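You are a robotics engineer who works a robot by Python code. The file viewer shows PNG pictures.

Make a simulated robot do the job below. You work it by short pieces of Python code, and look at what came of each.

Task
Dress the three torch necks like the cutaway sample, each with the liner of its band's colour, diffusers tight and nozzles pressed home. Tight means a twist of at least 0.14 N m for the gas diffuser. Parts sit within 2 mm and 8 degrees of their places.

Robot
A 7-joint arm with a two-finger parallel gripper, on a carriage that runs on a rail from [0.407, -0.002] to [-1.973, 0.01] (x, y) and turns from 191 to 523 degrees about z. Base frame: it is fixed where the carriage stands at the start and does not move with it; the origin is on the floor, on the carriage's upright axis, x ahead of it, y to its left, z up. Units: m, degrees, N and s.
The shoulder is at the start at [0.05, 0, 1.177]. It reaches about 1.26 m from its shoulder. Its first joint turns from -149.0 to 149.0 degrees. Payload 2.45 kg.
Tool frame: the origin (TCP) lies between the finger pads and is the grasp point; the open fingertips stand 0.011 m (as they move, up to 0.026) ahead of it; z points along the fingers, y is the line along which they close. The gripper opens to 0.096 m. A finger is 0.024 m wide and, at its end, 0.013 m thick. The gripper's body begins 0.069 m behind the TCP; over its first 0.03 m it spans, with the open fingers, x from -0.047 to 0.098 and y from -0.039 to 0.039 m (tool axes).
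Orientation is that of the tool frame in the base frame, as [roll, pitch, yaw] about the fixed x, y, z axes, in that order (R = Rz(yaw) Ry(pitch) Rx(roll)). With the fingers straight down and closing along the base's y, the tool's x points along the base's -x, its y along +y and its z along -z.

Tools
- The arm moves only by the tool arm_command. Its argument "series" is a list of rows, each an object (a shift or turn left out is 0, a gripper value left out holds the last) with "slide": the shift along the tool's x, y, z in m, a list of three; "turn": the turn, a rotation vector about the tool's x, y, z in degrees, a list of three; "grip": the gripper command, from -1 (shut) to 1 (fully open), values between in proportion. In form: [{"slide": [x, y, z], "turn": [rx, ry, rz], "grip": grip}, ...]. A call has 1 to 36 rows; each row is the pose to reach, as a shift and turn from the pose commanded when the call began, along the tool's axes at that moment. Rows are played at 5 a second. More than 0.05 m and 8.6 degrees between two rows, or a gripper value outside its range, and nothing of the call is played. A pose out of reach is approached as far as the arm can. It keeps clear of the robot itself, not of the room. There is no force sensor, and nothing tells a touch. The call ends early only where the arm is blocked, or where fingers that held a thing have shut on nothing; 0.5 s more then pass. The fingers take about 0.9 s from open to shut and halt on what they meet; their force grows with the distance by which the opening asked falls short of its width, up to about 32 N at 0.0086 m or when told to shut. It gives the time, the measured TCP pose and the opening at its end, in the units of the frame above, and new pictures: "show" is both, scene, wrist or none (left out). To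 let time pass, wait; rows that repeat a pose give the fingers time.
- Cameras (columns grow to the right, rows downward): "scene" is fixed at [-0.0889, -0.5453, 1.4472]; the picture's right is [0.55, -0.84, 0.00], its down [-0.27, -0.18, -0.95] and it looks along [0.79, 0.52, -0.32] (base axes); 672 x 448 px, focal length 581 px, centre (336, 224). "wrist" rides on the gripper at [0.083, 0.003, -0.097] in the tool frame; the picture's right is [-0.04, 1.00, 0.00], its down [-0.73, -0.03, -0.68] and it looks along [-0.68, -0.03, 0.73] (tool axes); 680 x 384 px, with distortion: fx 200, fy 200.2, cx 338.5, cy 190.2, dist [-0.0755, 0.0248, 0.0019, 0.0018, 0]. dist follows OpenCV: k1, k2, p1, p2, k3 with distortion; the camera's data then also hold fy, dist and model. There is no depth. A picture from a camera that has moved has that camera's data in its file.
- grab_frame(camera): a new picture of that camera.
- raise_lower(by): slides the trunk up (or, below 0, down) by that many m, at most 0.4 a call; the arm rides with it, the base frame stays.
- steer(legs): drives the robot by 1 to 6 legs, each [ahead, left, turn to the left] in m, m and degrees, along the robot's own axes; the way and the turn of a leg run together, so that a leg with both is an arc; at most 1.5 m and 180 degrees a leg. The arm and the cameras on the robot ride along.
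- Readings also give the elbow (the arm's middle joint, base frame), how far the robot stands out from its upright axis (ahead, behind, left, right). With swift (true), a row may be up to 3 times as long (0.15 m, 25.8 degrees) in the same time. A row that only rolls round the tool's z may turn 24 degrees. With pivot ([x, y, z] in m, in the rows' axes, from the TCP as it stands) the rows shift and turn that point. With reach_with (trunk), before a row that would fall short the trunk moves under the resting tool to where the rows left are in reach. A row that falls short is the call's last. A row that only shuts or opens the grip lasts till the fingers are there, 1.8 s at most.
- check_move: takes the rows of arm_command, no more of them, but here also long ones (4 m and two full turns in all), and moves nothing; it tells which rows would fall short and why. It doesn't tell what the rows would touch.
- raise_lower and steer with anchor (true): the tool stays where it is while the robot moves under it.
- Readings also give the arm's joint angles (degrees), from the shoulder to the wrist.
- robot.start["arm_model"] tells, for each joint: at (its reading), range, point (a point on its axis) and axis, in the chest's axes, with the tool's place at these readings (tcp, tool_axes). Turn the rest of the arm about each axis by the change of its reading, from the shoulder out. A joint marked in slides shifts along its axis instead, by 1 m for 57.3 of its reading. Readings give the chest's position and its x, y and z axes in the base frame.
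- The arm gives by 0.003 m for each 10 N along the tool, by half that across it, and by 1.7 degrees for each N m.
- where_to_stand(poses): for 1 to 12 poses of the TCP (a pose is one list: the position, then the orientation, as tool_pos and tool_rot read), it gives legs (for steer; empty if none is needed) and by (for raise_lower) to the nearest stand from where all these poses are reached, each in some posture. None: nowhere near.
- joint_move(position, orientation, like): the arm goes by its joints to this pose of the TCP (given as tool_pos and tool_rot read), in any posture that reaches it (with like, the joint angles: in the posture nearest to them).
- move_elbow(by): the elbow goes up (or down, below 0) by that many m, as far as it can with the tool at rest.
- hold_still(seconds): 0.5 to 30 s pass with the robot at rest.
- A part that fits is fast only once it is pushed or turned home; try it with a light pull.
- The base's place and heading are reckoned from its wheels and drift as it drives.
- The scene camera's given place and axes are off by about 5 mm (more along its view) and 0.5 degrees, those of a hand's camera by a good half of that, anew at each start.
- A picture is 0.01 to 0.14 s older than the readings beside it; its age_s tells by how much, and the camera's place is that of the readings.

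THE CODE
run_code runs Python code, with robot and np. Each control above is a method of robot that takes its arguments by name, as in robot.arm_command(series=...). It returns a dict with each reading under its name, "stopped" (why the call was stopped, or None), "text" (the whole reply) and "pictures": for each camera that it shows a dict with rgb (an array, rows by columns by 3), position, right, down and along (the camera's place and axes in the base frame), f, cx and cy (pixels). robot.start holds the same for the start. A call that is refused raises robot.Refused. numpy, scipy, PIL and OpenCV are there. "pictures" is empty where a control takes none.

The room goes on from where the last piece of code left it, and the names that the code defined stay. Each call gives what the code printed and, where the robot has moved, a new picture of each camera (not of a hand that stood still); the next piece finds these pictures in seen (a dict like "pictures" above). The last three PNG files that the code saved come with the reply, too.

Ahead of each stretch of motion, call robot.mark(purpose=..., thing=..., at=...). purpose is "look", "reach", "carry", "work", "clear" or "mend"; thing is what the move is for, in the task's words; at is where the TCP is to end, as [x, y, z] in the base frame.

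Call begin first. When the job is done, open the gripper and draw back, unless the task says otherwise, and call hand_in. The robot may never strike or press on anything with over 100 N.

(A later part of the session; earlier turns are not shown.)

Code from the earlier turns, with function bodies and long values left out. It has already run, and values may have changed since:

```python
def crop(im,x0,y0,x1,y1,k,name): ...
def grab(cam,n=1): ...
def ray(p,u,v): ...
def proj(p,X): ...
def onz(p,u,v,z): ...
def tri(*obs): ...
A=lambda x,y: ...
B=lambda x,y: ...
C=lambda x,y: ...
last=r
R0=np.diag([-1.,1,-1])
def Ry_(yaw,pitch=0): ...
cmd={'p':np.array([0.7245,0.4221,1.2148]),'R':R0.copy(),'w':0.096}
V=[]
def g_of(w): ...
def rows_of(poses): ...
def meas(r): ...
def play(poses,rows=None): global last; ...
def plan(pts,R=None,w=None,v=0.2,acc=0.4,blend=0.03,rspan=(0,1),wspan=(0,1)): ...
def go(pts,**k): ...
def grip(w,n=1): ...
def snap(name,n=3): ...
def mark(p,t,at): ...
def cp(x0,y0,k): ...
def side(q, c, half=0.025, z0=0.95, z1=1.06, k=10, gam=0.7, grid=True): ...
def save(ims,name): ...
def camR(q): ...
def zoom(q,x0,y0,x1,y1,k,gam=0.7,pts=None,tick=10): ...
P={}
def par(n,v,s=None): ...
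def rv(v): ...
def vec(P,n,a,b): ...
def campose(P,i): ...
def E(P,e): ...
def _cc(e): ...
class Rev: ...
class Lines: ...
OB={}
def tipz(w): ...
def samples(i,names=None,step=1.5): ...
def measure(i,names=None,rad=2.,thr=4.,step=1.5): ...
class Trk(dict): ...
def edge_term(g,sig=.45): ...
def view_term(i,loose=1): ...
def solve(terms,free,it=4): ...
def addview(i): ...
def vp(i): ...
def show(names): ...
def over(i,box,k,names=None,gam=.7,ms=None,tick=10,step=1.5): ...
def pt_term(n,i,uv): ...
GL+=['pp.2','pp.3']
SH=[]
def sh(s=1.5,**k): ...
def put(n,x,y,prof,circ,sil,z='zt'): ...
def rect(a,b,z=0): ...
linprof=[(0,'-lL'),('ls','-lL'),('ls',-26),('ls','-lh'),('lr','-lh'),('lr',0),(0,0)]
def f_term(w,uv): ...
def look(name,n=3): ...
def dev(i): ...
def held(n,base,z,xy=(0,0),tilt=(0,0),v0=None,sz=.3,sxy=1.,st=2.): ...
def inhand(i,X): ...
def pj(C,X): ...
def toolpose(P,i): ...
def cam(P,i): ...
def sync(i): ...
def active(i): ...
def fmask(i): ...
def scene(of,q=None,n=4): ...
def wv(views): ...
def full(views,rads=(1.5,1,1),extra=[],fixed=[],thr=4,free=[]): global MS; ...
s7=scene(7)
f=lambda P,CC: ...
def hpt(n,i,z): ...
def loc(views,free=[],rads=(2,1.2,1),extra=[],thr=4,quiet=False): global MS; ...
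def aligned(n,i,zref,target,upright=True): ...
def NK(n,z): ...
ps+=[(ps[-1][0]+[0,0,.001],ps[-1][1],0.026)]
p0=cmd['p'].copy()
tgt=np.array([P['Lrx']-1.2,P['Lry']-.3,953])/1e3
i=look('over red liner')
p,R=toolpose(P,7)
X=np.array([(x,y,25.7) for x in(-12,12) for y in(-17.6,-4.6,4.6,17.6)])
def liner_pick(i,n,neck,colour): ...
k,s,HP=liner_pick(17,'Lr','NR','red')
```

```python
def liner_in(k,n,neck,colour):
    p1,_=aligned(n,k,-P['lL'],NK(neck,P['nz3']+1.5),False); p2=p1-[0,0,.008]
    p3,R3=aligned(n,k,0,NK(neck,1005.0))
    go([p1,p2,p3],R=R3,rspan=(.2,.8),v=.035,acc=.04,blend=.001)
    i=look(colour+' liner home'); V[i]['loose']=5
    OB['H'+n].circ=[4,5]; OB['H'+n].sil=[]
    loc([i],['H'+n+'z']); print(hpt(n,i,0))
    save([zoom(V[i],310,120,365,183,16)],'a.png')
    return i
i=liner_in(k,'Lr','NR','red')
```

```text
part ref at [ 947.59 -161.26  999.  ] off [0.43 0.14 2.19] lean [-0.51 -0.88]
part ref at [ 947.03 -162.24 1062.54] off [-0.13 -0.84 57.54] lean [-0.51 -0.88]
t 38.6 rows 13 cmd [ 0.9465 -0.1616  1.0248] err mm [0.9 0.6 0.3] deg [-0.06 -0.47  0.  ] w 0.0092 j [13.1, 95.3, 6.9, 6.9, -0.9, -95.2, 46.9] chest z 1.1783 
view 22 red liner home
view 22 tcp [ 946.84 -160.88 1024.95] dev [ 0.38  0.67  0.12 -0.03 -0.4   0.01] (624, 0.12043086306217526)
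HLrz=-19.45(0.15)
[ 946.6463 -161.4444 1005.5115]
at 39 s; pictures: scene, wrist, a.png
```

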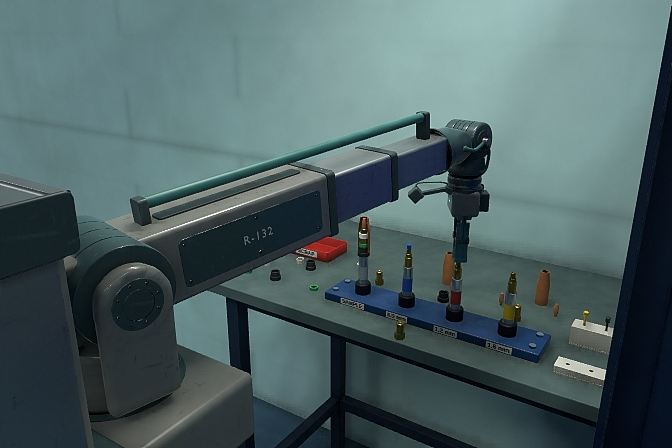

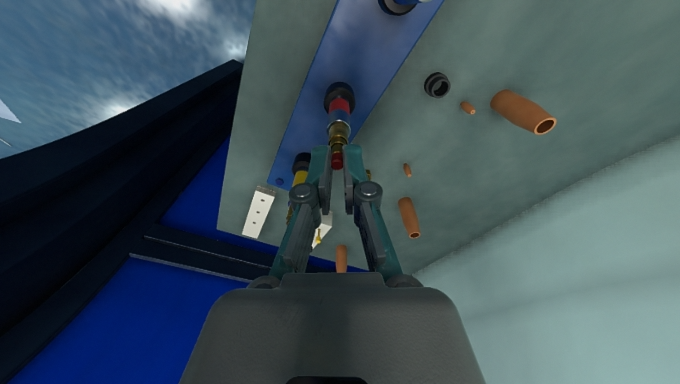

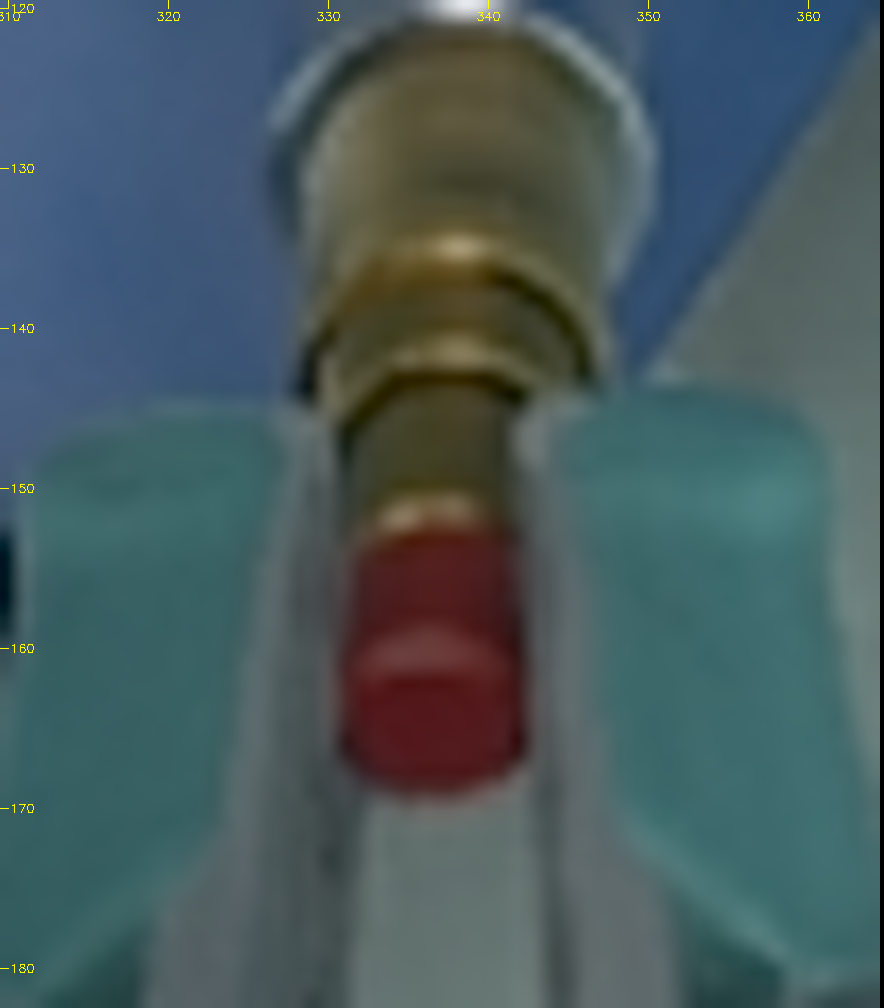

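```python
def seat_liner(n,neck):
    OB['H'+n].v1=len(V)-1; m='S'+n
    sh(1,**{m+'x':P[neck+'x'],m+'y':P[neck+'y']}); OB[m]=Rev(m,(m+'x',m+'y','SLbz'),linprof[3:],[2],[1]); OB[m].v0=len(V)
mark('clear','red liner',cmd['p']); grip(0.026); seat_liner('Lr','NR')
p0=cmd['p'].copy()
tgt=np.array([P['Lyx']-1.0,P['Lyy']-.2,953])/1e3
mark('reach','yellow liner',[tgt[0],tgt[1],0.934])
go([p0+[0,0,.04],[1.01,-0.28,1.06],[tgt[0],tgt[1],1.01],tgt],R=Ry_(-60),rspan=(.1,.8),blend=.04)
i=look('over yellow liner')
loc([i],['Lyx','Lyy'])
assert np.linalg.norm(inhand(i,NK('Ly',914))[:2])<2.5
k,s,HP=liner_pick(i,'Ly','NY','yellow')
```

```text
t 39.4 rows 1 cmd [ 0.9465 -0.1616  1.0248] err mm [0.9 0.6 0.1] deg [-0.27  0.1   0.19] w 0.0259 j [13.0, 95.3, 6.9, 6.9, -1.2, -95.6, 46.9] chest z 1.1783 
t 42.3 rows 12 cmd [ 1.0243 -0.3976  0.953 ] err mm [ 0.6 -0.2  1.2] deg [-0.   0.   0.1] w 0.0259 j [27.7, 89.5, 11.3, 11.3, 0.0, -89.5, 32.3] chest z 1.1783 
view 23 over yellow liner
view 23 tcp [1024.87 -397.54  953.25] dev [ 0.55  0.06  0.25 -0.07  0.02  0.03] (631, 0.11913569038310143)
Lyx=1025.37(0.10)  Lyy=-397.31(0.12)
t 43.6 rows 4 cmd [ 1.025  -0.3973  0.9333] err mm [ 2.4  1.2 -0.2] deg [-0.   0.   0.1] w 0.0259 j [27.7, 88.1, 11.3, 11.3, 0.0, -88.2, 32.3] chest z 1.1783 
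t 44.6 rows 1 cmd [ 1.025  -0.3973  0.9333] err mm [ 2.4  1.2 -0.3] deg [-0.   0.   0.1] w 0.0095 j [27.7, 88.1, 11.3, 11.3, 0.0, -88.2, 32.3] chest z 1.1783 
view 24 yellow liner gripped
view 24 tcp [1025.93 -397.1   932.75] dev [ 0.91  0.17 -0.59 -0.07  0.02  0.03] (458, 0.12715916514824438)
[ -0.1198  -0.5743 -18.4611]
t 47.3 rows 11 cmd [ 0.9453 -0.273   1.0813] err mm [ 1.7  0.7 -0. ] deg [-0.   0.   0.1] w 0.0095 j [21.9, 99.4, 8.0, 8.0, 0.0, -99.4, 38.1] chest z 1.1783 
view 25 yellow liner over neck
view 25 tcp [ 945.75 -272.28 1081.18] dev [ 0.42  0.72 -0.14 -0.03  0.07  0.05] (626, 0.163377648584528)
HLyx=-0.11(0.18)  HLyy=-0.06(0.15)  HLyz=-18.37(0.24)  HLya=-0.30(0.24)  HLyb=-0.18(0.27)
part ref at [ 945.36 -272.6   999.26] off [-0.97 -0.9   1.95] lean [0.23 0.34]
at 47 s; pictures: scene, wrist, a.png
```

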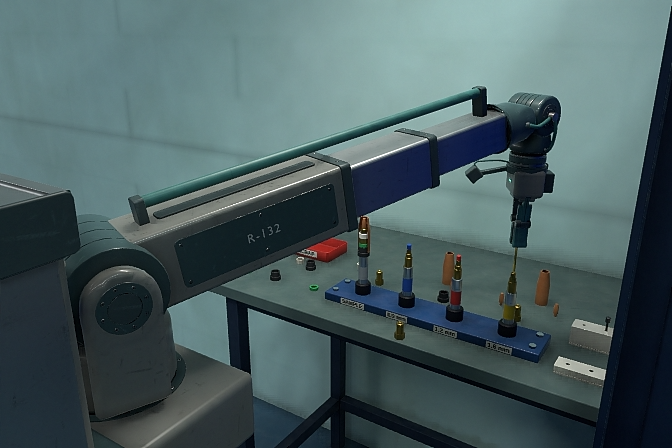

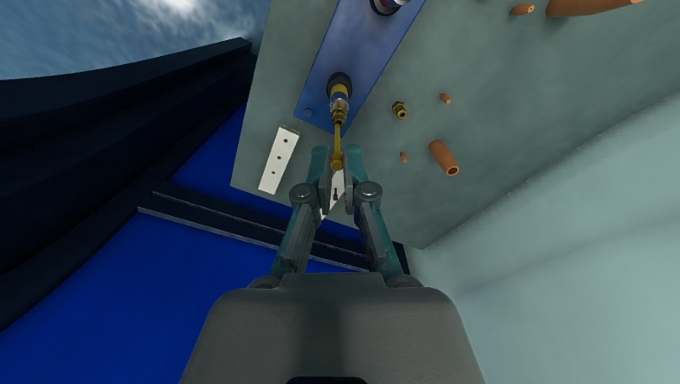

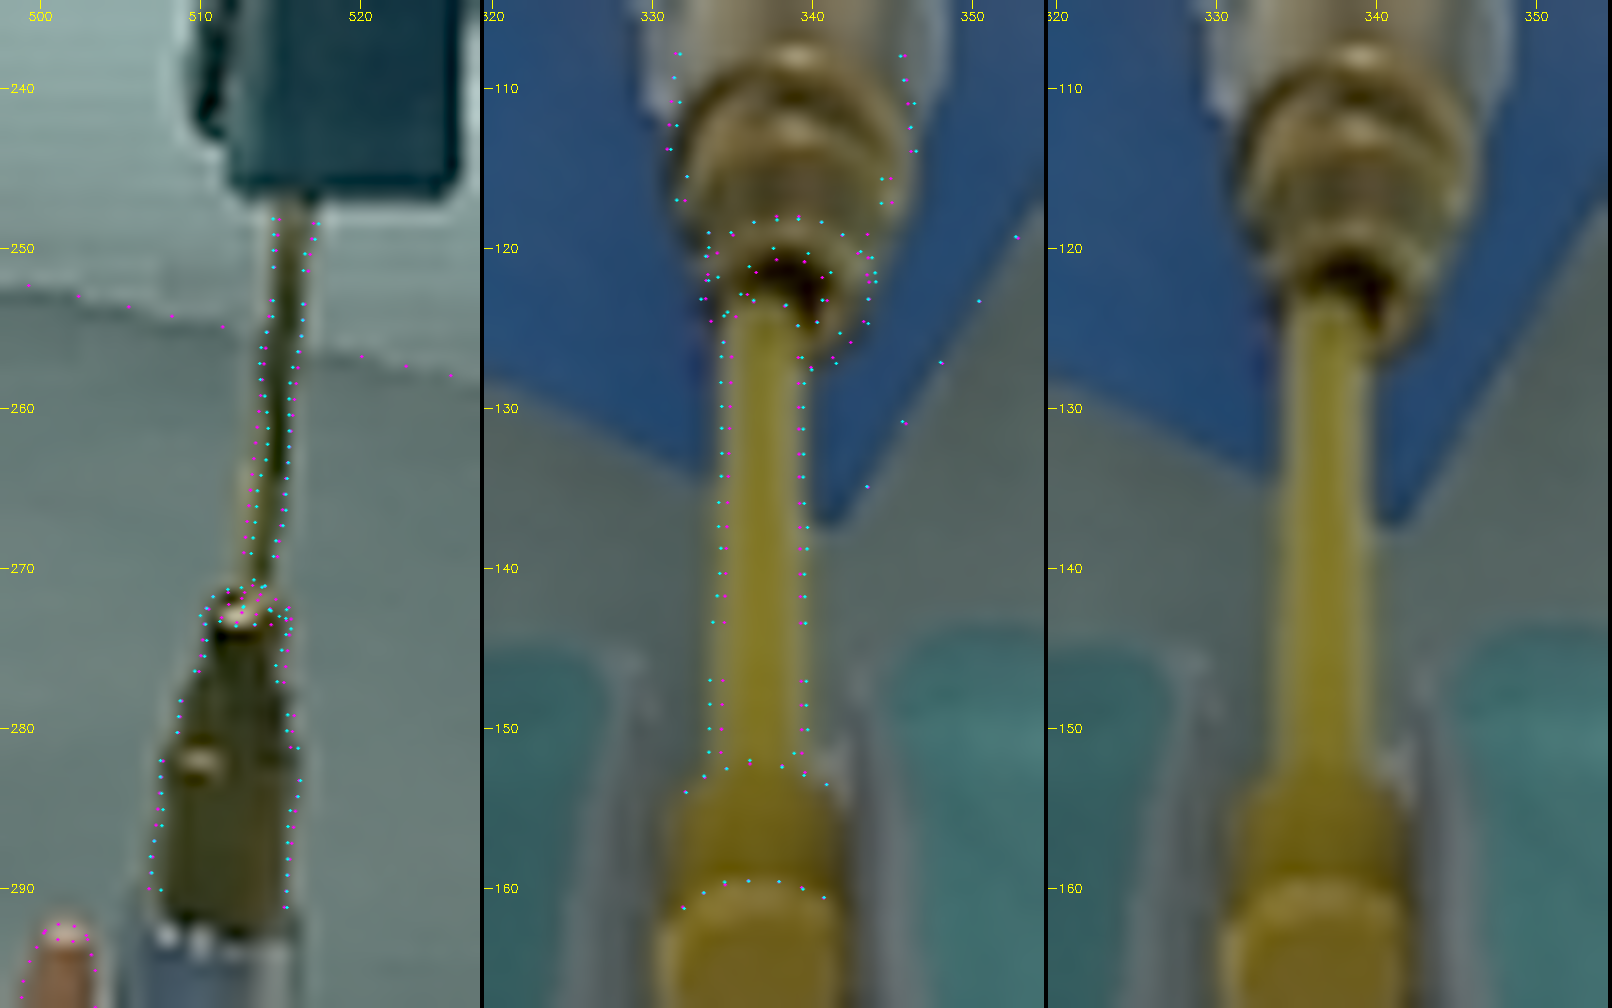

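```python
p,R=aligned('Ly',k,-P['lL'],NK('NY',P['nz3']+2.2),False)
go([p],v=.02,acc=.1)
k2=look('yellow liner at mouth'); s2=scene(k2); V[s2]['names']=['NY','HLy']
loc([k,s,k2,s2],HP)
e=hpt('Ly',k2,-P['lL'])-NK('NY',P['nz3']); print(e)
if np.linalg.norm(e[:2])<.6: i=liner_in(k2,'Ly','NY','yellow')
else: save([zoom(V[k2],320,105,355,168,16)],'a.png')
```

```text
part ref at [ 945.36 -272.6   999.26] off [-0.97 -0.9   1.75] lean [0.23 0.34]
t 48.0 rows 2 cmd [ 0.9463 -0.2721  1.0796] err mm [1.3 1.1 0.4] deg [-0.   0.   0.1] w 0.0095 j [21.8, 99.2, 8.0, 8.0, 0.0, -99.2, 38.2] chest z 1.1783 
view 27 yellow liner at mouth
view 25 tcp [ 945.75 -272.27 1081.19] dev [ 0.41  0.74 -0.14 -0.03  0.07  0.05] (1258, 0.16748255770177709)
view 27 tcp [ 946.64 -271.57 1079.57] dev [ 0.33  0.53 -0.   -0.05  0.06  0.07] (1258, 0.16748255770177709)
HLyx=-0.06(0.15)  HLyy=-0.03(0.11)  HLyz=-18.45(0.21)  HLya=-0.46(0.17)  HLyb=-0.19(0.20)
[-0.1719 -0.3416  2.2589]
part ref at [ 946.16 -272.04  997.57] off [-0.17 -0.34  0.76] lean [0.36 0.45]
part ref at [ 946.56 -271.55 1061.12] off [ 0.23  0.16 56.12] lean [0.36 0.45]
t 50.9 rows 13 cmd [ 0.946  -0.2724  1.0235] err mm [1.1 1.4 0.9] deg [-0.16  0.06  0.2 ] w 0.0095 j [21.9, 95.0, 7.8, 7.8, 0.4, -94.8, 38.1] chest z 1.1783 
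view 29 yellow liner home
view 29 tcp [ 946.7  -271.62 1024.96] dev [ 0.74  0.79  1.51 -0.24 -0.02  0.07] (559, 0.1575727093574032)
HLyz=-18.39(0.14)
[ 946.7737 -271.5107 1006.5737]
at 51 s; pictures: scene, wrist, a.png
```

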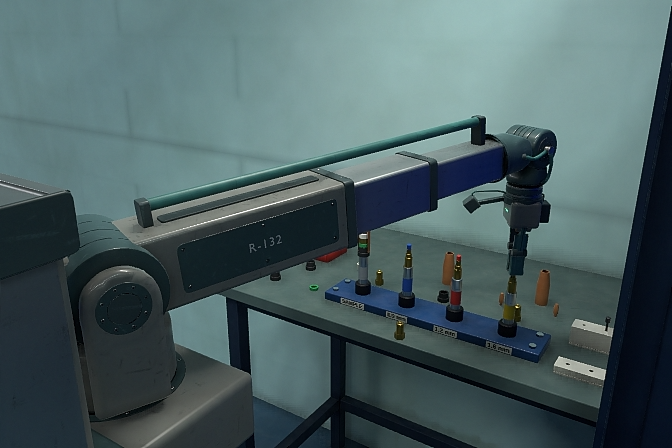

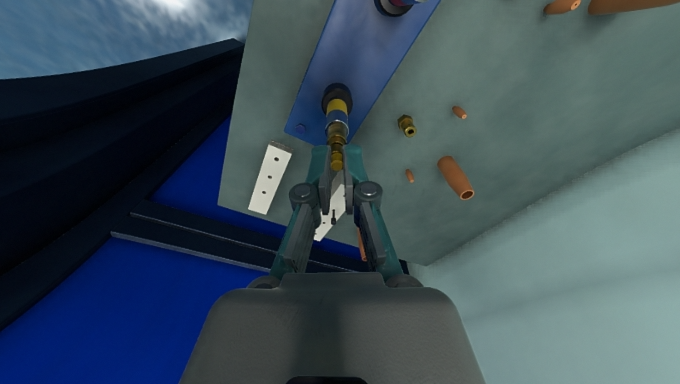

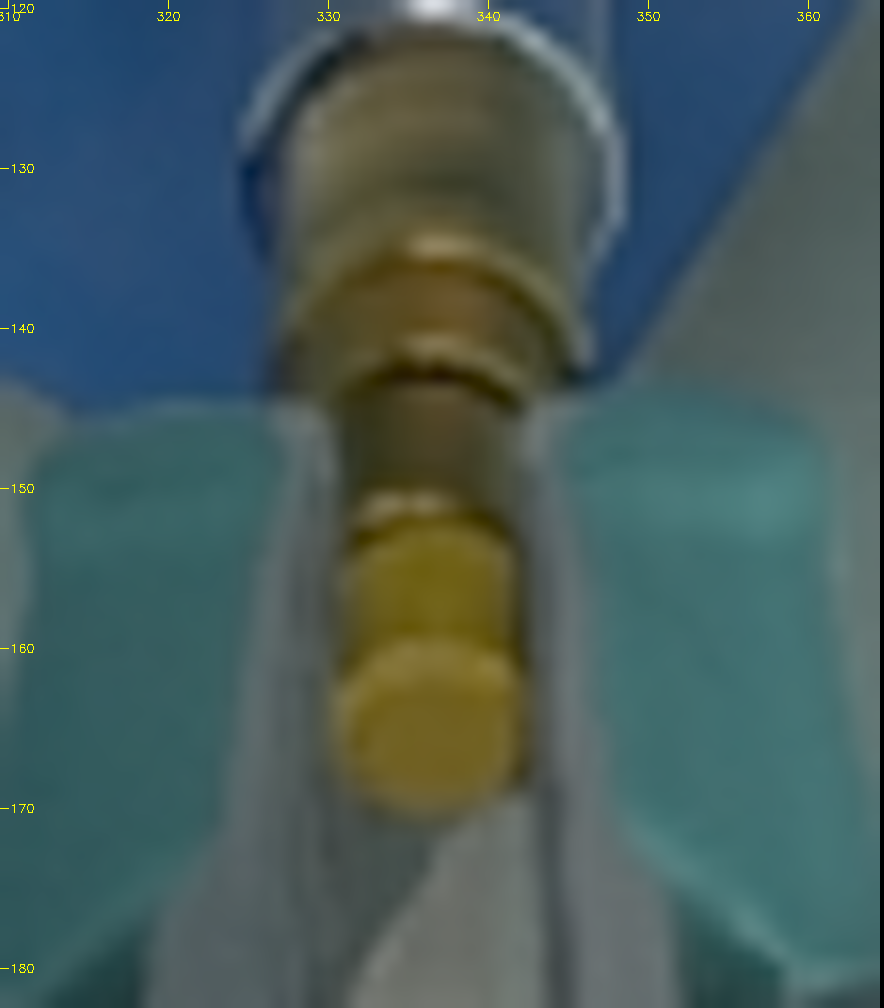

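```python
Z=lambda x,y:(380+(x-484+.5)/5-.5,70+(y+.5)/5-.5)
p,R=toolpose(P,20); Wc=p-R[:,2]*216.6; Sh=np.array([268.,-0.6,1178.3]); ax=(Wc-Sh)/np.linalg.norm(Wc-Sh); lf=np.cross([0,0,1.],ax); lf/=np.linalg.norm(lf); up=np.cross(ax,lf)
def onlat(uv,l):
    o,d=ray(V[21],*uv); o=o*1e3; X=o+d*((Wc-o)@lf+l)/(d@lf); return np.round([(X-Wc)@ax,(X-Wc)@up],0)
for l in(30,35,40,45):
    print(l,'low',onlat(Z(590,480),-l),onlat(Z(835,360),-l),'up',onlat(Z(580,312),-l),'far up',onlat(Z(680,190),l),'collar',onlat(Z(570,542),-l-8),'cam',onlat(Z(672,521),60))
p,R=toolpose(P,20)
for uv in [(672,521),(637,483),(715,483),(675,442),(1050,562),(855,575),(833,450)]:
    o,d=ray(V[21],*Z(*uv)); o=R.T@(o*1e3-p); d=R.T@d; print(uv,np.round(o+d*(-12-o[1])/d[1]))
full([0,1,2,3,4,5,7,8,9,10,16,17,20,21,22,23,25,26,29],rads=(1.2,1))
show(GL);show(SH)
save([zoom(V[22],415,60,565,145,10)],'a.png'); save([side(V[22],NK('i3',0)/1e3,z0=.82,z1=.89,k=12),side(V[22],NK('t3',0)/1e3,z0=.82,z1=.89,k=12)],'b.png')
```

```text
30 low [-234.  -30.] [-105.  -31.] up [-233.   24.] far up [-109.   23.] collar [-254.  -42.] cam [ -89. -113.]
35 low [-240.  -27.] [-112.  -28.] up [-238.   27.] far up [-103.   21.] collar [-260.  -40.] cam [ -89. -113.]
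40 low [-245.  -25.] [-118.  -25.] up [-244.   29.] far up [-97.  19.] collar [-265.  -37.] cam [ -89. -113.]
45 low [-251.  -22.] [-125.  -22.] up [-250.   31.] far up [-91.  17.] collar [-271.  -34.] cam [ -89. -113.]
(672, 521) [ 91. -12. -92.]
(637, 483) [ 105.  -12. -106.]
(715, 483) [  76.  -12. -106.]
(675, 442) [  92.  -12. -122.]
(1050, 562) [-51. -12. -78.]
(855, 575) [ 22. -12. -72.]
(833, 450) [  33.  -12. -120.]
(12434, 0.13283532209485507)
(12430, 0.13211506389771377)
he.0=81.63(0.21)  he.1=5.09(0.10)  he.2=-94.80(0.31)  he.3=0.34(0.03)  he.4=-0.15(0.04)  he.5=0.42(0.04)  nom.0=83.10(0.24)  nom.1=3.02(0.24)  nom.2=-96.99(0.30)  nom.3=0.07(0.04)  nom.4=-0.04(0.04)  nom.5=0.15(0.04)  off.0=0.66(0.19)  off.1=0.49(0.19)  off.2=0.02(0.19)  off.3=-0.01(0.04)  off.4=-0.05(0.04)  off.5=0.08(0.04)  cb.0=1.84(0.29)  cb.1=0.39(0.29)  cb.2=-0.23(0.36)  pp.0=-0.24(0.08)  pp.1=-0.49(0.13)  fx=11.71(0.09)  fl=42.79(0.22)  fw=1.17(0.23)  tip95.9=11.49(0.18)  tip42.1=25.70(0.20)  pp.2=-0.03(0.08)  pp.3=-0.05(0.02)
zt=847.27(0.36)  zp=866.84(0.35)  cr=17.70(0.03)  cz=884.00(1.50)  br=10.63(0.03)  bz0=897.00(1.50)  bz1=931.82(0.34)  nz0=955.00(1.50)  nr1=7.78(0.03)  nz1=976.50(1.50)  nr2=6.45(0.06)  nz2=984.50(1.50)  nr3=4.83(0.03)  nz3=996.13(0.33)  nb=2.46(0.08)  NBx=947.73(0.21)  NBy=-50.96(0.20)  NRx=947.02(0.19)  NRy=-161.13(0.21)  NYx=946.29(0.19)  NYy=-271.33(0.23)  NSx=948.52(0.25)  NSy=59.12(0.22)  zr=13.61(0.03)  zh1=46.80(0.38)  zr2=9.50(0.02)  zh=78.11(0.09)  zb=7.28(0.03)  n1x=1141.64(0.26)  n1y=-65.85(0.24)  n2x=1157.35(0.24)  n2y=-284.10(0.27)  n3x=1128.25(0.25)  n3y=-496.35(0.31)  Ax=904.90(0.21)  Ay=-455.92(0.28)  Az=862.91(0.37)  Aa=-0.38(0.05)  Aw=18.01(0.03)  Al=80.00(0.09)  Bx=1025.07(0.21)  By=-456.82(0.31)  Bz=886.73(0.40)  Ba=-0.40(0.05)  Bw=17.96(0.04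)  Bl=80.03(0.14)  ir=13.23(0.07)  ih1=8.00(1.50)  ir2=10.98(0.12)  ih=21.59(0.16)  ib=8.31(0.06)  gr=10.26(0.06)  gh=6.94(0.14)  gb=6.82(0.08)  wr=10.97(0.09)  wh=10.54(0.21)  wb=7.46(0.10)  dr=10.00(1.50)  dh1=11.00(1.50)  dr2=7.38(0.03)  dh=32.32(0.16)  db=3.49(0.05)  tr0=3.00(1.50)  th0=7.19(0.25)  tr=4.93(0.05)  th1=22.47(0.56)  tr2=2.75(0.07)  th=29.77(0.18)  i1x=928.89(0.33)  i1y=296.76(0.27)  i2x=1027.75(0.36)  i2y=260.85(0.29)  i3x=1047.75(0.24)  i3y=-94.85(0.23)  g1x=933.20(0.29)  g1y=183.89(0.24)  g2x=923.21(0.35)  g2y=380.91(0.31)  g3x=1033.42(0.41)  g3y=393.43(0.36)  w1x=988.71(0.40)  w1y=373.59(0.35)  w2x=1045.96(0.42)  w2y=307.63(0.35)  w3x=1106.28(0.39)  w3y=157.59(0.34)  d1x=1044.72(0.27)  d1y=69.99(0.23)  d2x=844.52(0.21)  d2y=-88.38(0.22)  d3x=1048.70(0.23)  d3y=-260.60(0.26)  t1x=1097.06(0.26)  t1y=-211.73(0.25)  t2x=1110.05(0.24)  t2y=-326.42(0.27)  t3x=1104.02(0.32)  t3y=-95.04(0.26)  lr=4.55(0.02)  lh=9.07(0.12)  ls=1.99(0.06)  lz=915.17(0.35)  lL=64.00(0.70)  Lyx=1025.32(0.21)  Lyy=-396.82(0.26)  Lya=-0.41(0.48)  Lyb=-0.34(0.40)  Lkx=1025.08(0.21)  Lky=-436.81(0.27)  Lka=-0.60(0.45)  Lkb=-0.03(0.43)  Lbx=1024.19(0.23)  Lby=-477.75(0.31)  Lba=-0.26(1.17)  Lbb=-0.96(0.65)  Lrx=1023.99(0.24)  Lry=-517.78(0.33)  Lra=-0.35(1.15)  Lrb=-0.77(0.64)  Tx=1117.30(4.17)  Ty=-67.31(0.27)  Ta=-0.42(0.03)  Tw=289.33(4.17)  Tl=508.62(0.24)  Fx=947.37(4.17)  Fy=-104.87(5.89)  Fa=-0.38(0.03)  Fw=44.37(4.17)  Fl=239.94(5.89)  SLbx=947.46(0.35)  SLby=-51.40(0.64)  SLbz=1005.68(0.97)  SLrx=947.16(1.00)  SLry=-161.40(1.00)
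at 51 s; pictures: a.png, b.png
```

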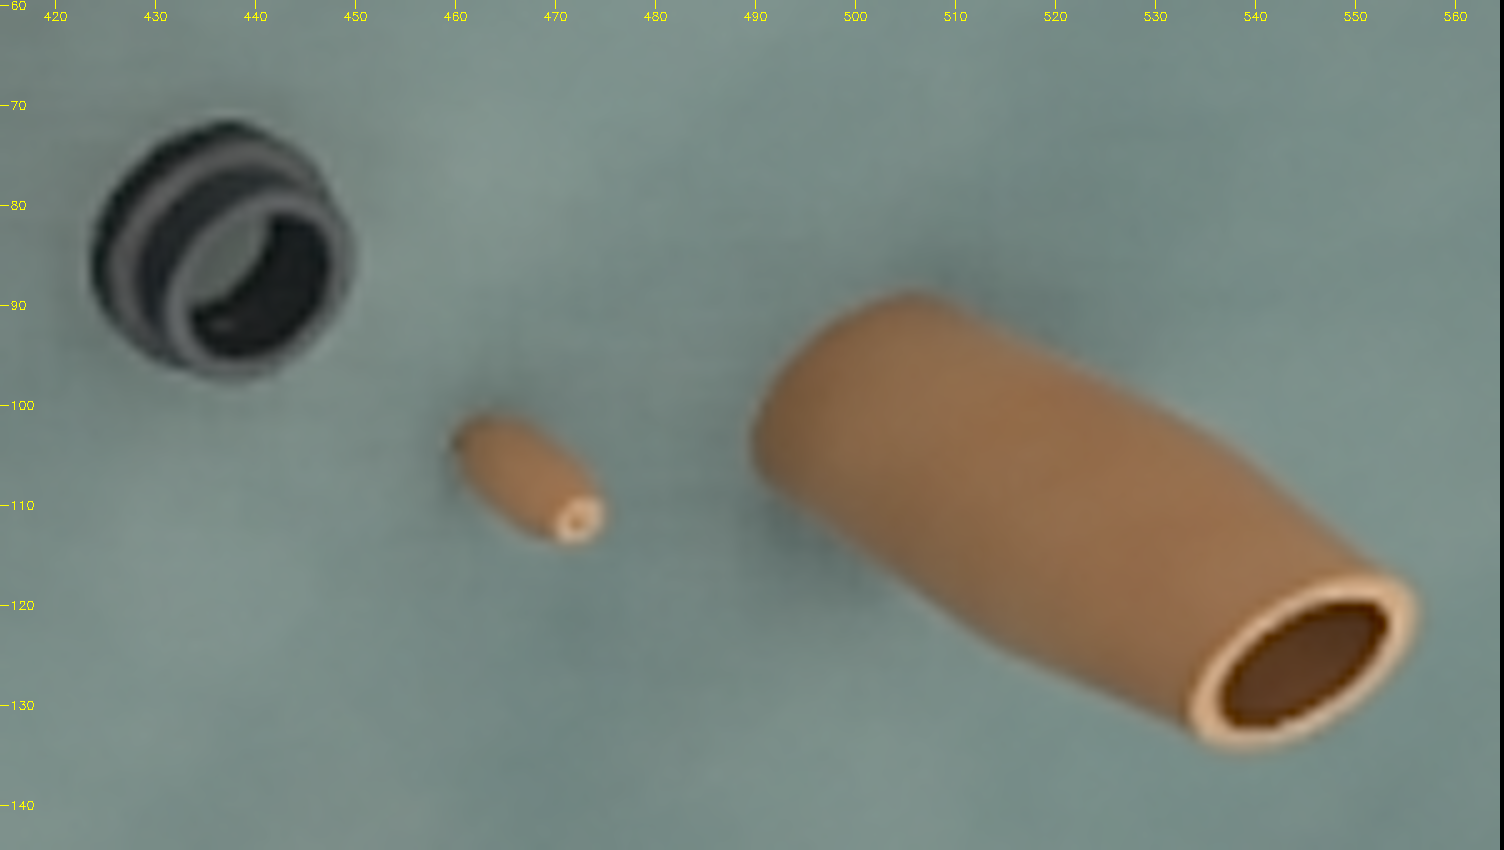

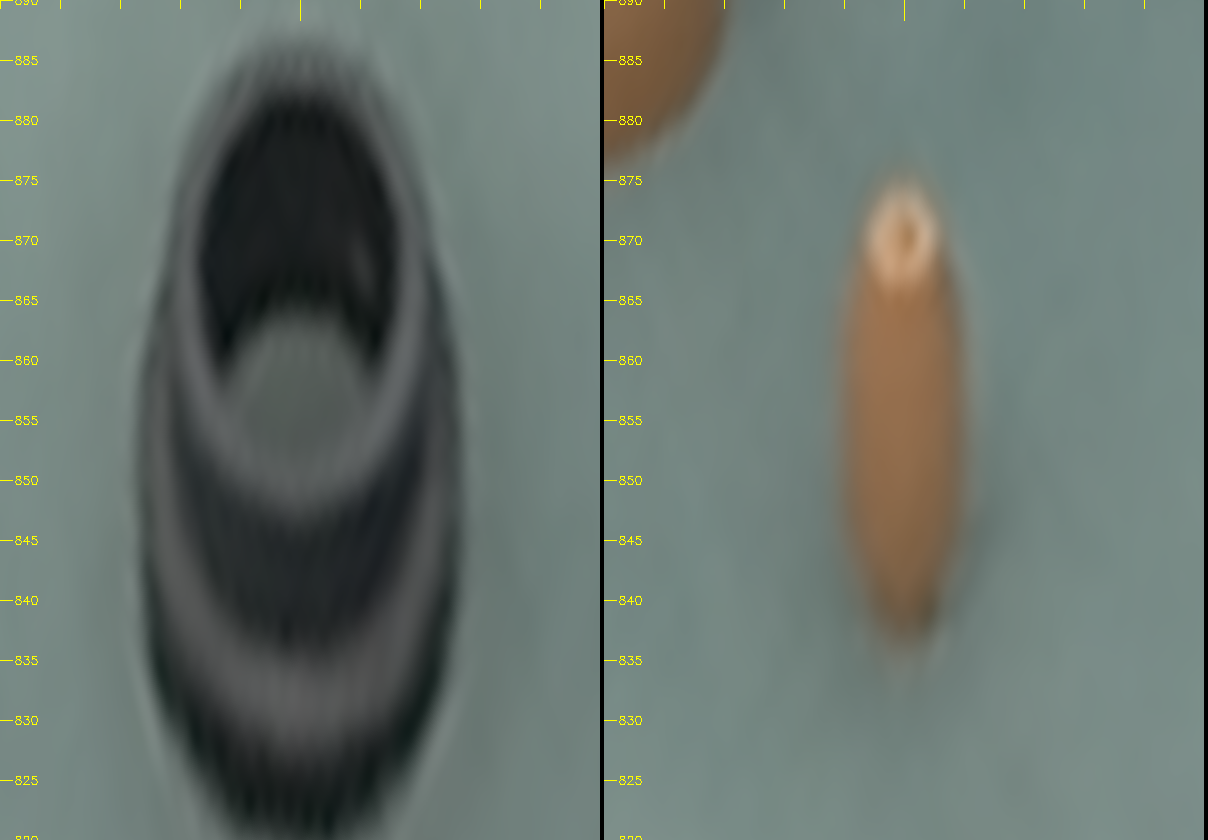

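```python
print(toolpose(P,29)[0],toolpose(P,22)[0])
X=onz(V[22],472.3,111.4,(P['zt']+P['th'])/1e3)*1e3; print(X); P['t3x'],P['t3y']=X[:2]
loc([7,16,20,22],['t3x','t3y'],rads=(1.2,1))
for n in('i1','i2','i3'): OB[n].sil=[0]
P['ir2']=10.7
TOP={'NB':1007,'NR':1007,'NY':1007,'NS':1047}
def obstacles(skip=()):
    L=[]; i=len(V)
    for n,o in OB.items():
        if not isinstance(o,Rev) or o.tool or n in skip or o.v1<i or n[0]=='S': continue
        r,z={'N':(14,TOP.get(n)),'n':(14,926),'i':(13.5,870),'g':(10.6,855),'w':(11,859),'d':(10.5,881),'t':(5,878),'L':(5,916)}[n[0]]
        L.append((n,np.array([[P[n+'x']+r*np.cos(a),P[n+'y']+r*np.sin(a),zz] for a in np.arange(8)*np.pi/4 for zz in np.arange(z,846,-8)])))
    L.append(('tray',np.array([[x,y,876] for x in np.linspace(1072,1170,10) for y in np.linspace(248,382,14)])))
    L.append(('plate',np.array([[x,y,872] for x in np.linspace(902,993,10) for y in np.linspace(-346,136,50)])))
    L.append(('block',np.array([[x,y,887] for x in np.linspace(1006,1044,4) for y in np.linspace(-538,-376,17)])))
    return L
def clear(poses,skip=(),below=0):
    obs=obstacles(skip); best={}; full_=[]; prev=(cmd['p'],cmd['R'],cmd['w'])
    for q in poses:
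        for a in(.25,.5,.75,1): full_.append((prev[0]+(q[0]-prev[0])*a,q[1] if a>.4 else prev[1],max(q[2],prev[2],.028 if below else 0)))
        prev=q
    for p,R,w in full_:
        p=p*1e3; w=w*500
        bx={'finger':((-12,-w-13,-15),(12,w+13,29)),'knuckle':((-17,-w-22,-70),(19,w+22,-8)),'body':((-54,-42,-260),(42,42,-69)),'camera':((30,-22,-125),(107,25,-88))}
        if below: bx['part']=((-14,-14,0),(14,14,below))
        Wc=p-R[:,2]*216.6; ax=(Wc-Sh)/np.linalg.norm(Wc-Sh); lf=np.cross([0,0,1.],ax); lf/=np.linalg.norm(lf); Rb=np.stack([ax,lf,np.cross(ax,lf)],1)
        for n,X in obs:
            for b,(lo,hi),L in [(b,v,(X-p)@R) for b,v in bx.items()]+[('boom',((-600,-48,-44),(45,48,44)),(X-Wc)@Rb)]:
                d=np.linalg.norm(np.maximum(0,np.maximum(lo-L,L-hi)),axis=1).min(); best[(b,n)]=min(best.get((b,n),1e9),d)
    out=sorted((round(float(v)),k) for k,v in best.items())[:4]; print('clear',out); return out[0][0]
def sgo(pts,skip=(),below=0,mn=8,**k):
    ps=plan(pts,**k); assert clear(ps,skip,below)>=mn,'too close'
    for i in range(0,len(ps),36): r=play(ps[i:i+36])
    return r
for uv in [(354,194),(355,229),(410,229)]: print('tray',onz(V[1],*uv,.872))
for uv in [(287.5,197),(332,195.5),(332.8,219),(292.5,219.5)]: print('tray',onz(V[0],*uv,.872))
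TIP=28.7
DV=np.array([.7,.5,0.])
def hover(n,thing,yaw,top,w,tiph,zsafe=1.062,via=None):
    p0=cmd['p'].copy(); t=(NK(n,P['zt']+top+8+TIP)-DV)/1e3
    mark('reach',thing,[t[0],t[1],(P['zt']+tiph+TIP)/1e3])
    sgo([[p0[0],p0[1],zsafe]]+(via or [])+[[t[0],t[1],zsafe if not via else 0.99],t],skip=(n,cur),R=Ry_(yaw),w=w,rspan=(.15,.75),wspan=(.15,.75),blend=.03)
    i=look('over '+n); loc([i],quiet=True); loc([i],[n+'x',n+'y'],rads=(1.5,1))
    print('in hand',inhand(i,NK(n,P['zt']+top)))
    save([over(i,(295,100,380,185),10,ms=MS),zoom(V[i],295,100,380,185,10)],'a.png')
    return i
cur='NY'
mark('clear','yellow liner',cmd['p']+[0,0,.002]); play([(cmd['p']+[0,0,.0018],cmd['R'],0.0),(cmd['p']+[0,0,.002],cmd['R'],0.026)]); seat_liner('Ly','NY')
i=hover('i3','insulator',-60,22,0.042,9.5)
```

```text
[ 946.9311 -271.577  1025.1627] [ 946.906  -160.9199 1025.2265]
[1098.4182  -94.569   877.0397]
view 7 tcp [ 949.45  -50.33 1085.17] dev [ 1.19  1.02  0.17  0.09 -0.07 -0.01] (2503, 0.12973206491262496)
view 16 tcp [ 948.6   -51.4  1025.09] dev [ 0.87  0.52 -0.41 -0.23 -0.17  0.01] (2503, 0.12973206491262496)
view 20 tcp [ 947.26 -161.96 1082.2 ] dev [ 1.1   0.74 -0.18 -0.2  -0.01  0.03] (2503, 0.12973206491262496)
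view 22 tcp [ 946.9  -160.92 1025.23] dev [ 0.44  0.63  0.4  -0.01 -0.41  0.04] (2503, 0.12973206491262496)
t3x=1098.71(0.15)  t3y=-94.77(0.09)
tray [1.061  0.2441 0.872 ]
tray [1.1791 0.2479 0.872 ]
tray [1.1855 0.3828 0.872 ]
tray [1.0732 0.2488 0.872 ]
tray [1.0721 0.3879 0.872 ]
tray [1.1861 0.3833 0.872 ]
tray [1.1841 0.2421 0.872 ]
t 51.8 rows 2 cmd [ 0.946  -0.2724  1.0255] err mm [ 1.1  1.3 -1.2] deg [-0.16  0.06  0.2 ] w 0.0261 j [21.9, 95.0, 7.8, 7.8, 0.4, -94.8, 38.1] chest z 1.1782 
clear [(13, ('finger', 't3')), (19, ('finger', 'plate')), (28, ('camera', 'NB')), (30, ('finger', 'NR'))]
t 54.8 rows 12 cmd [ 1.0471 -0.0954  0.906 ] err mm [ 1.8  1.6 -0.2] deg [ 0.05 -0.09  0.2 ] w 0.0408 j [6.9, 86.0, 9.4, 9.4, 0.0, -85.8, 53.1] chest z 1.1783 
view 30 over i3
view 30 tcp [1048.34  -94.06  905.94] dev [ 1.29  1.29 -0.02 -0.12 -0.26  0.14] (1036, 0.1710000400981201)
i3x=1047.68(0.07)  i3y=-94.71(0.08)
in hand [  0.0795  -0.9969 -36.6739]
at 55 s; pictures: scene, wrist, a.png
```

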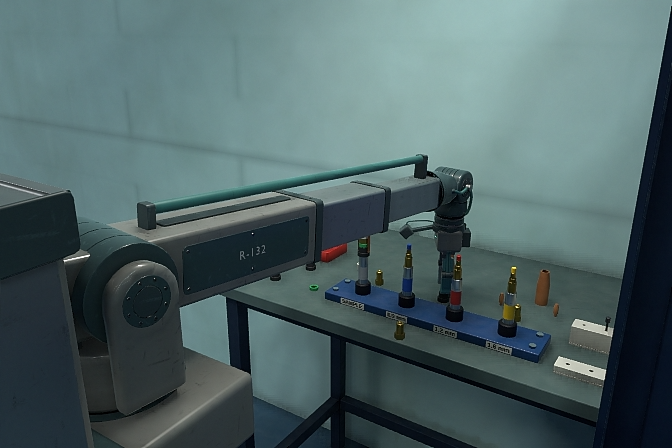

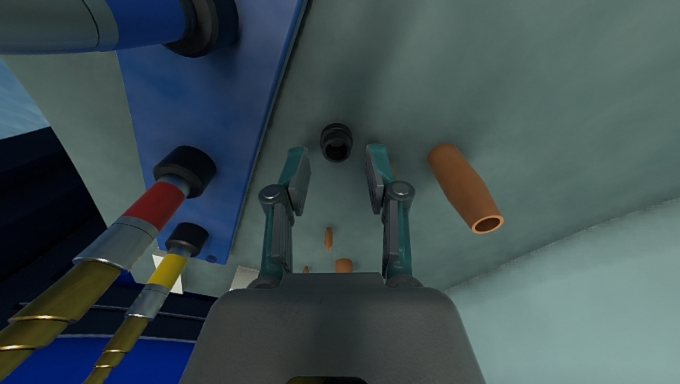

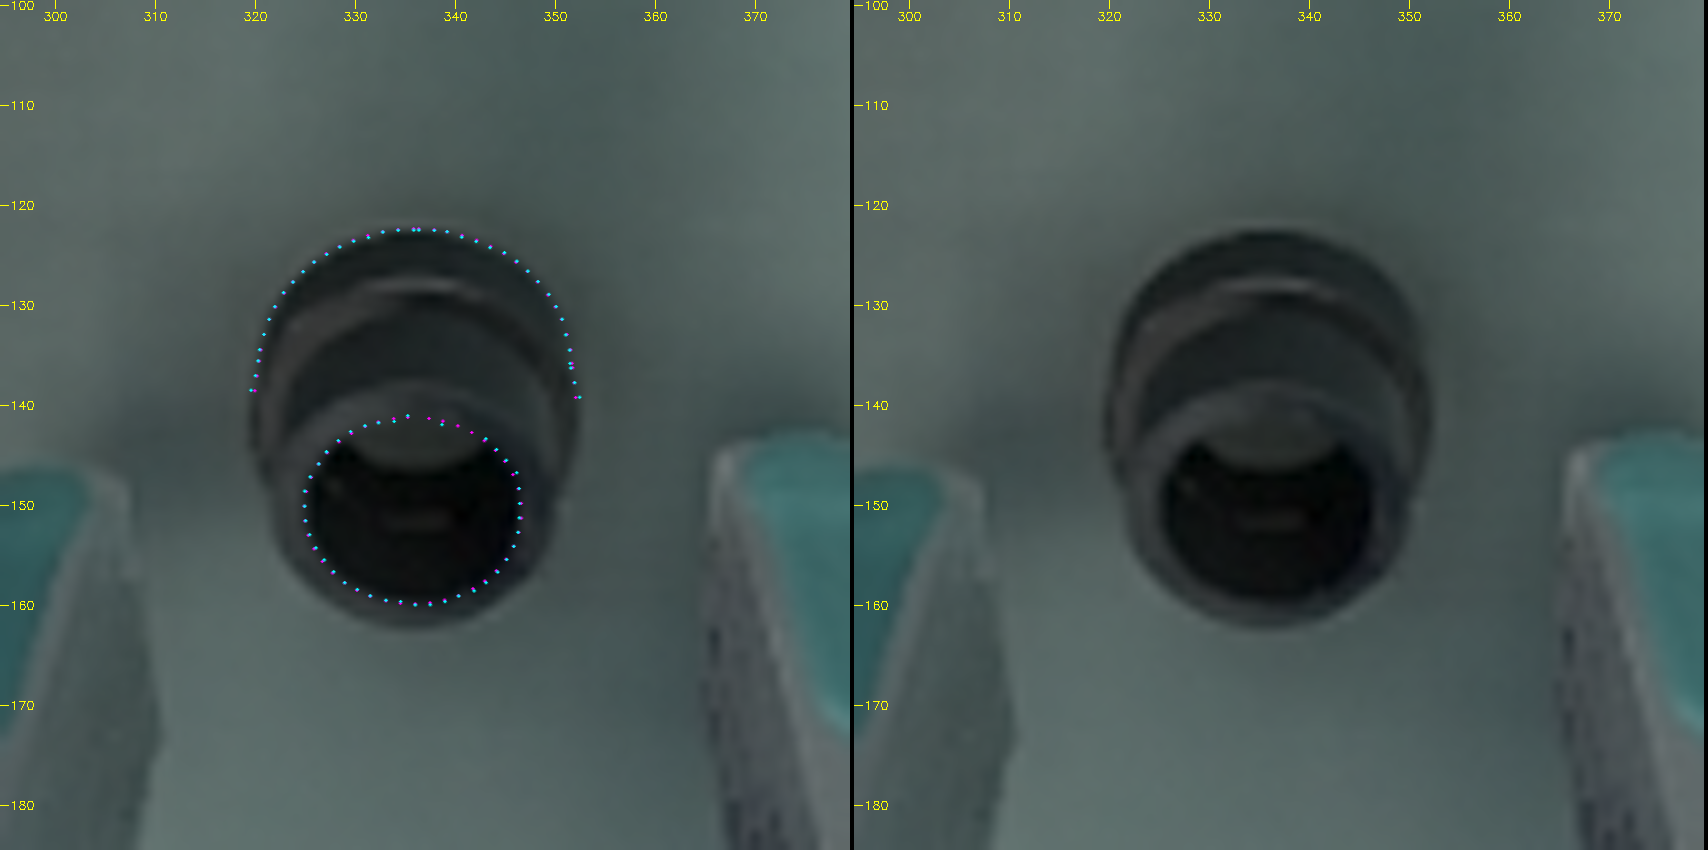

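```python
P['ih1']=9
def pick(i,n,tiph,wgrip,wexp):
    p,R=toolpose(P,i); t=NK(n,P['zt']+tiph+TIP)+(R@R0)@[0,.15,0]
    go([(t-dev(i))/1e3],v=.06,acc=.2); grip(wgrip); OB[n].v1=i
    j=look(n+' gripped'); V[j]['loose']=2; loc([j],quiet=True)
    assert abs(last['gripper_width']-wexp)<.003
    h=inhand(j,NK(n,P['zt'])); print('at grasp',h,'dev',dev(j))
    HP=held(n,n,h[2],(h[0],-.15),v0=j,sz=.2,st=.7)
    return j,HP
def carry(n,j,HP,thing,neck,zb,yaw=-60,zclear=None,via=None):
    p0=cmd['p'].copy(); hz=P['H'+n+'z']; R=Ry_(yaw)
    t=(NK(neck,zb)-(R@R0)@[P['H'+n+'x'],P['H'+n+'y'],hz]-DV)/1e3
    zs=((zclear or zb+14)-hz)/1e3
    mark('carry',thing,[t[0],t[1],(SEAT[n[0]]-hz)/1e3])
    sgo([[p0[0],p0[1],zs if not via else zs-.03]]+[[x,y,zs] for x,y in(via or [])]+[[t[0],t[1],zs],t],skip=(neck,),below=-hz,R=R,rspan=(.25,.85),blend=.03,acc=.3)
    k=look(n+' over '+neck); loc([k],quiet=True); loc([k],HP,rads=(1.5,1,1),thr=3)
    aligned(n,k,0,NK(neck,zb))
    save([over(k,(305,105,370,185),12,ms=MS),zoom(V[k],305,105,370,185,12,gam=.55)],'a.png')
    return k
SEAT={'i':957,'g':979,'d':986,'w':997,'t':1012,'n':966}
j,HP=pick(i,'i3',10.5,0.013,0.0214)
k=carry('i3',j,HP,'insulator','NY',1010)
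save([side(V[30],NK('NR',0)/1e3,half=.015,z0=.945,z1=1.012,k=14),side(V[30],NK('NY',0)/1e3,half=.015,z0=.945,z1=1.012,k=14),side(V[2],NK('NS',0)/1e3,half=.017,z0=.94,z1=1.055,k=8),side(V[8],NK('NS',0)/1e3,half=.017,z0=.94,z1=1.055,k=8)],'b.png')
```

```text
t 56.0 rows 4 cmd [ 1.0465 -0.0959  0.8865] err mm [1.  1.1 1.3] deg [ 0.05 -0.09  0.2 ] w 0.0408 j [7.0, 84.6, 9.4, 9.4, 0.0, -84.4, 53.0] chest z 1.1783 
t 57.0 rows 1 cmd [ 1.0465 -0.0959  0.8865] err mm [ 1.5  0.4 -0.7] deg [-0.04 -0.14  0.2 ] w 0.0217 j [7.0, 84.6, 9.4, 9.4, -0.1, -84.4, 53.0] chest z 1.1783 
view 31 i3 gripped
at grasp [ -1.1275   0.2454 -38.6341] dev [ 1.3207  0.1872 -0.5871]
clear [(18, ('finger', 't3')), (20, ('knuckle', 't3')), (24, ('finger', 'plate')), (27, ('knuckle', 'plate'))]
t 60.1 rows 13 cmd [ 0.9463 -0.2727  1.0486] err mm [1.1 0.4 0.8] deg [-0.04 -0.14  0.2 ] w 0.0217 j [21.8, 96.9, 7.9, 7.9, 0.0, -96.7, 38.1] chest z 1.1783 
view 32 i3 over NY
view 32 tcp [ 947.78 -272.13 1048.67] dev [ 1.49  0.6   0.03 -0.12 -0.18  0.11] (620, 0.13043672282539065)
Hi3x=-1.17(0.15)  Hi3y=-0.05(0.12)  Hi3z=-38.66(0.19)  Hi3a=-0.09(0.45)  Hi3b=0.09(0.52)
part ref at [ 947.26 -271.23 1010.  ] off [ 0.97  0.1  -0.  ] lean [-0.06  0.09]
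at 60 s; pictures: scene, wrist, a.png, b.png
```

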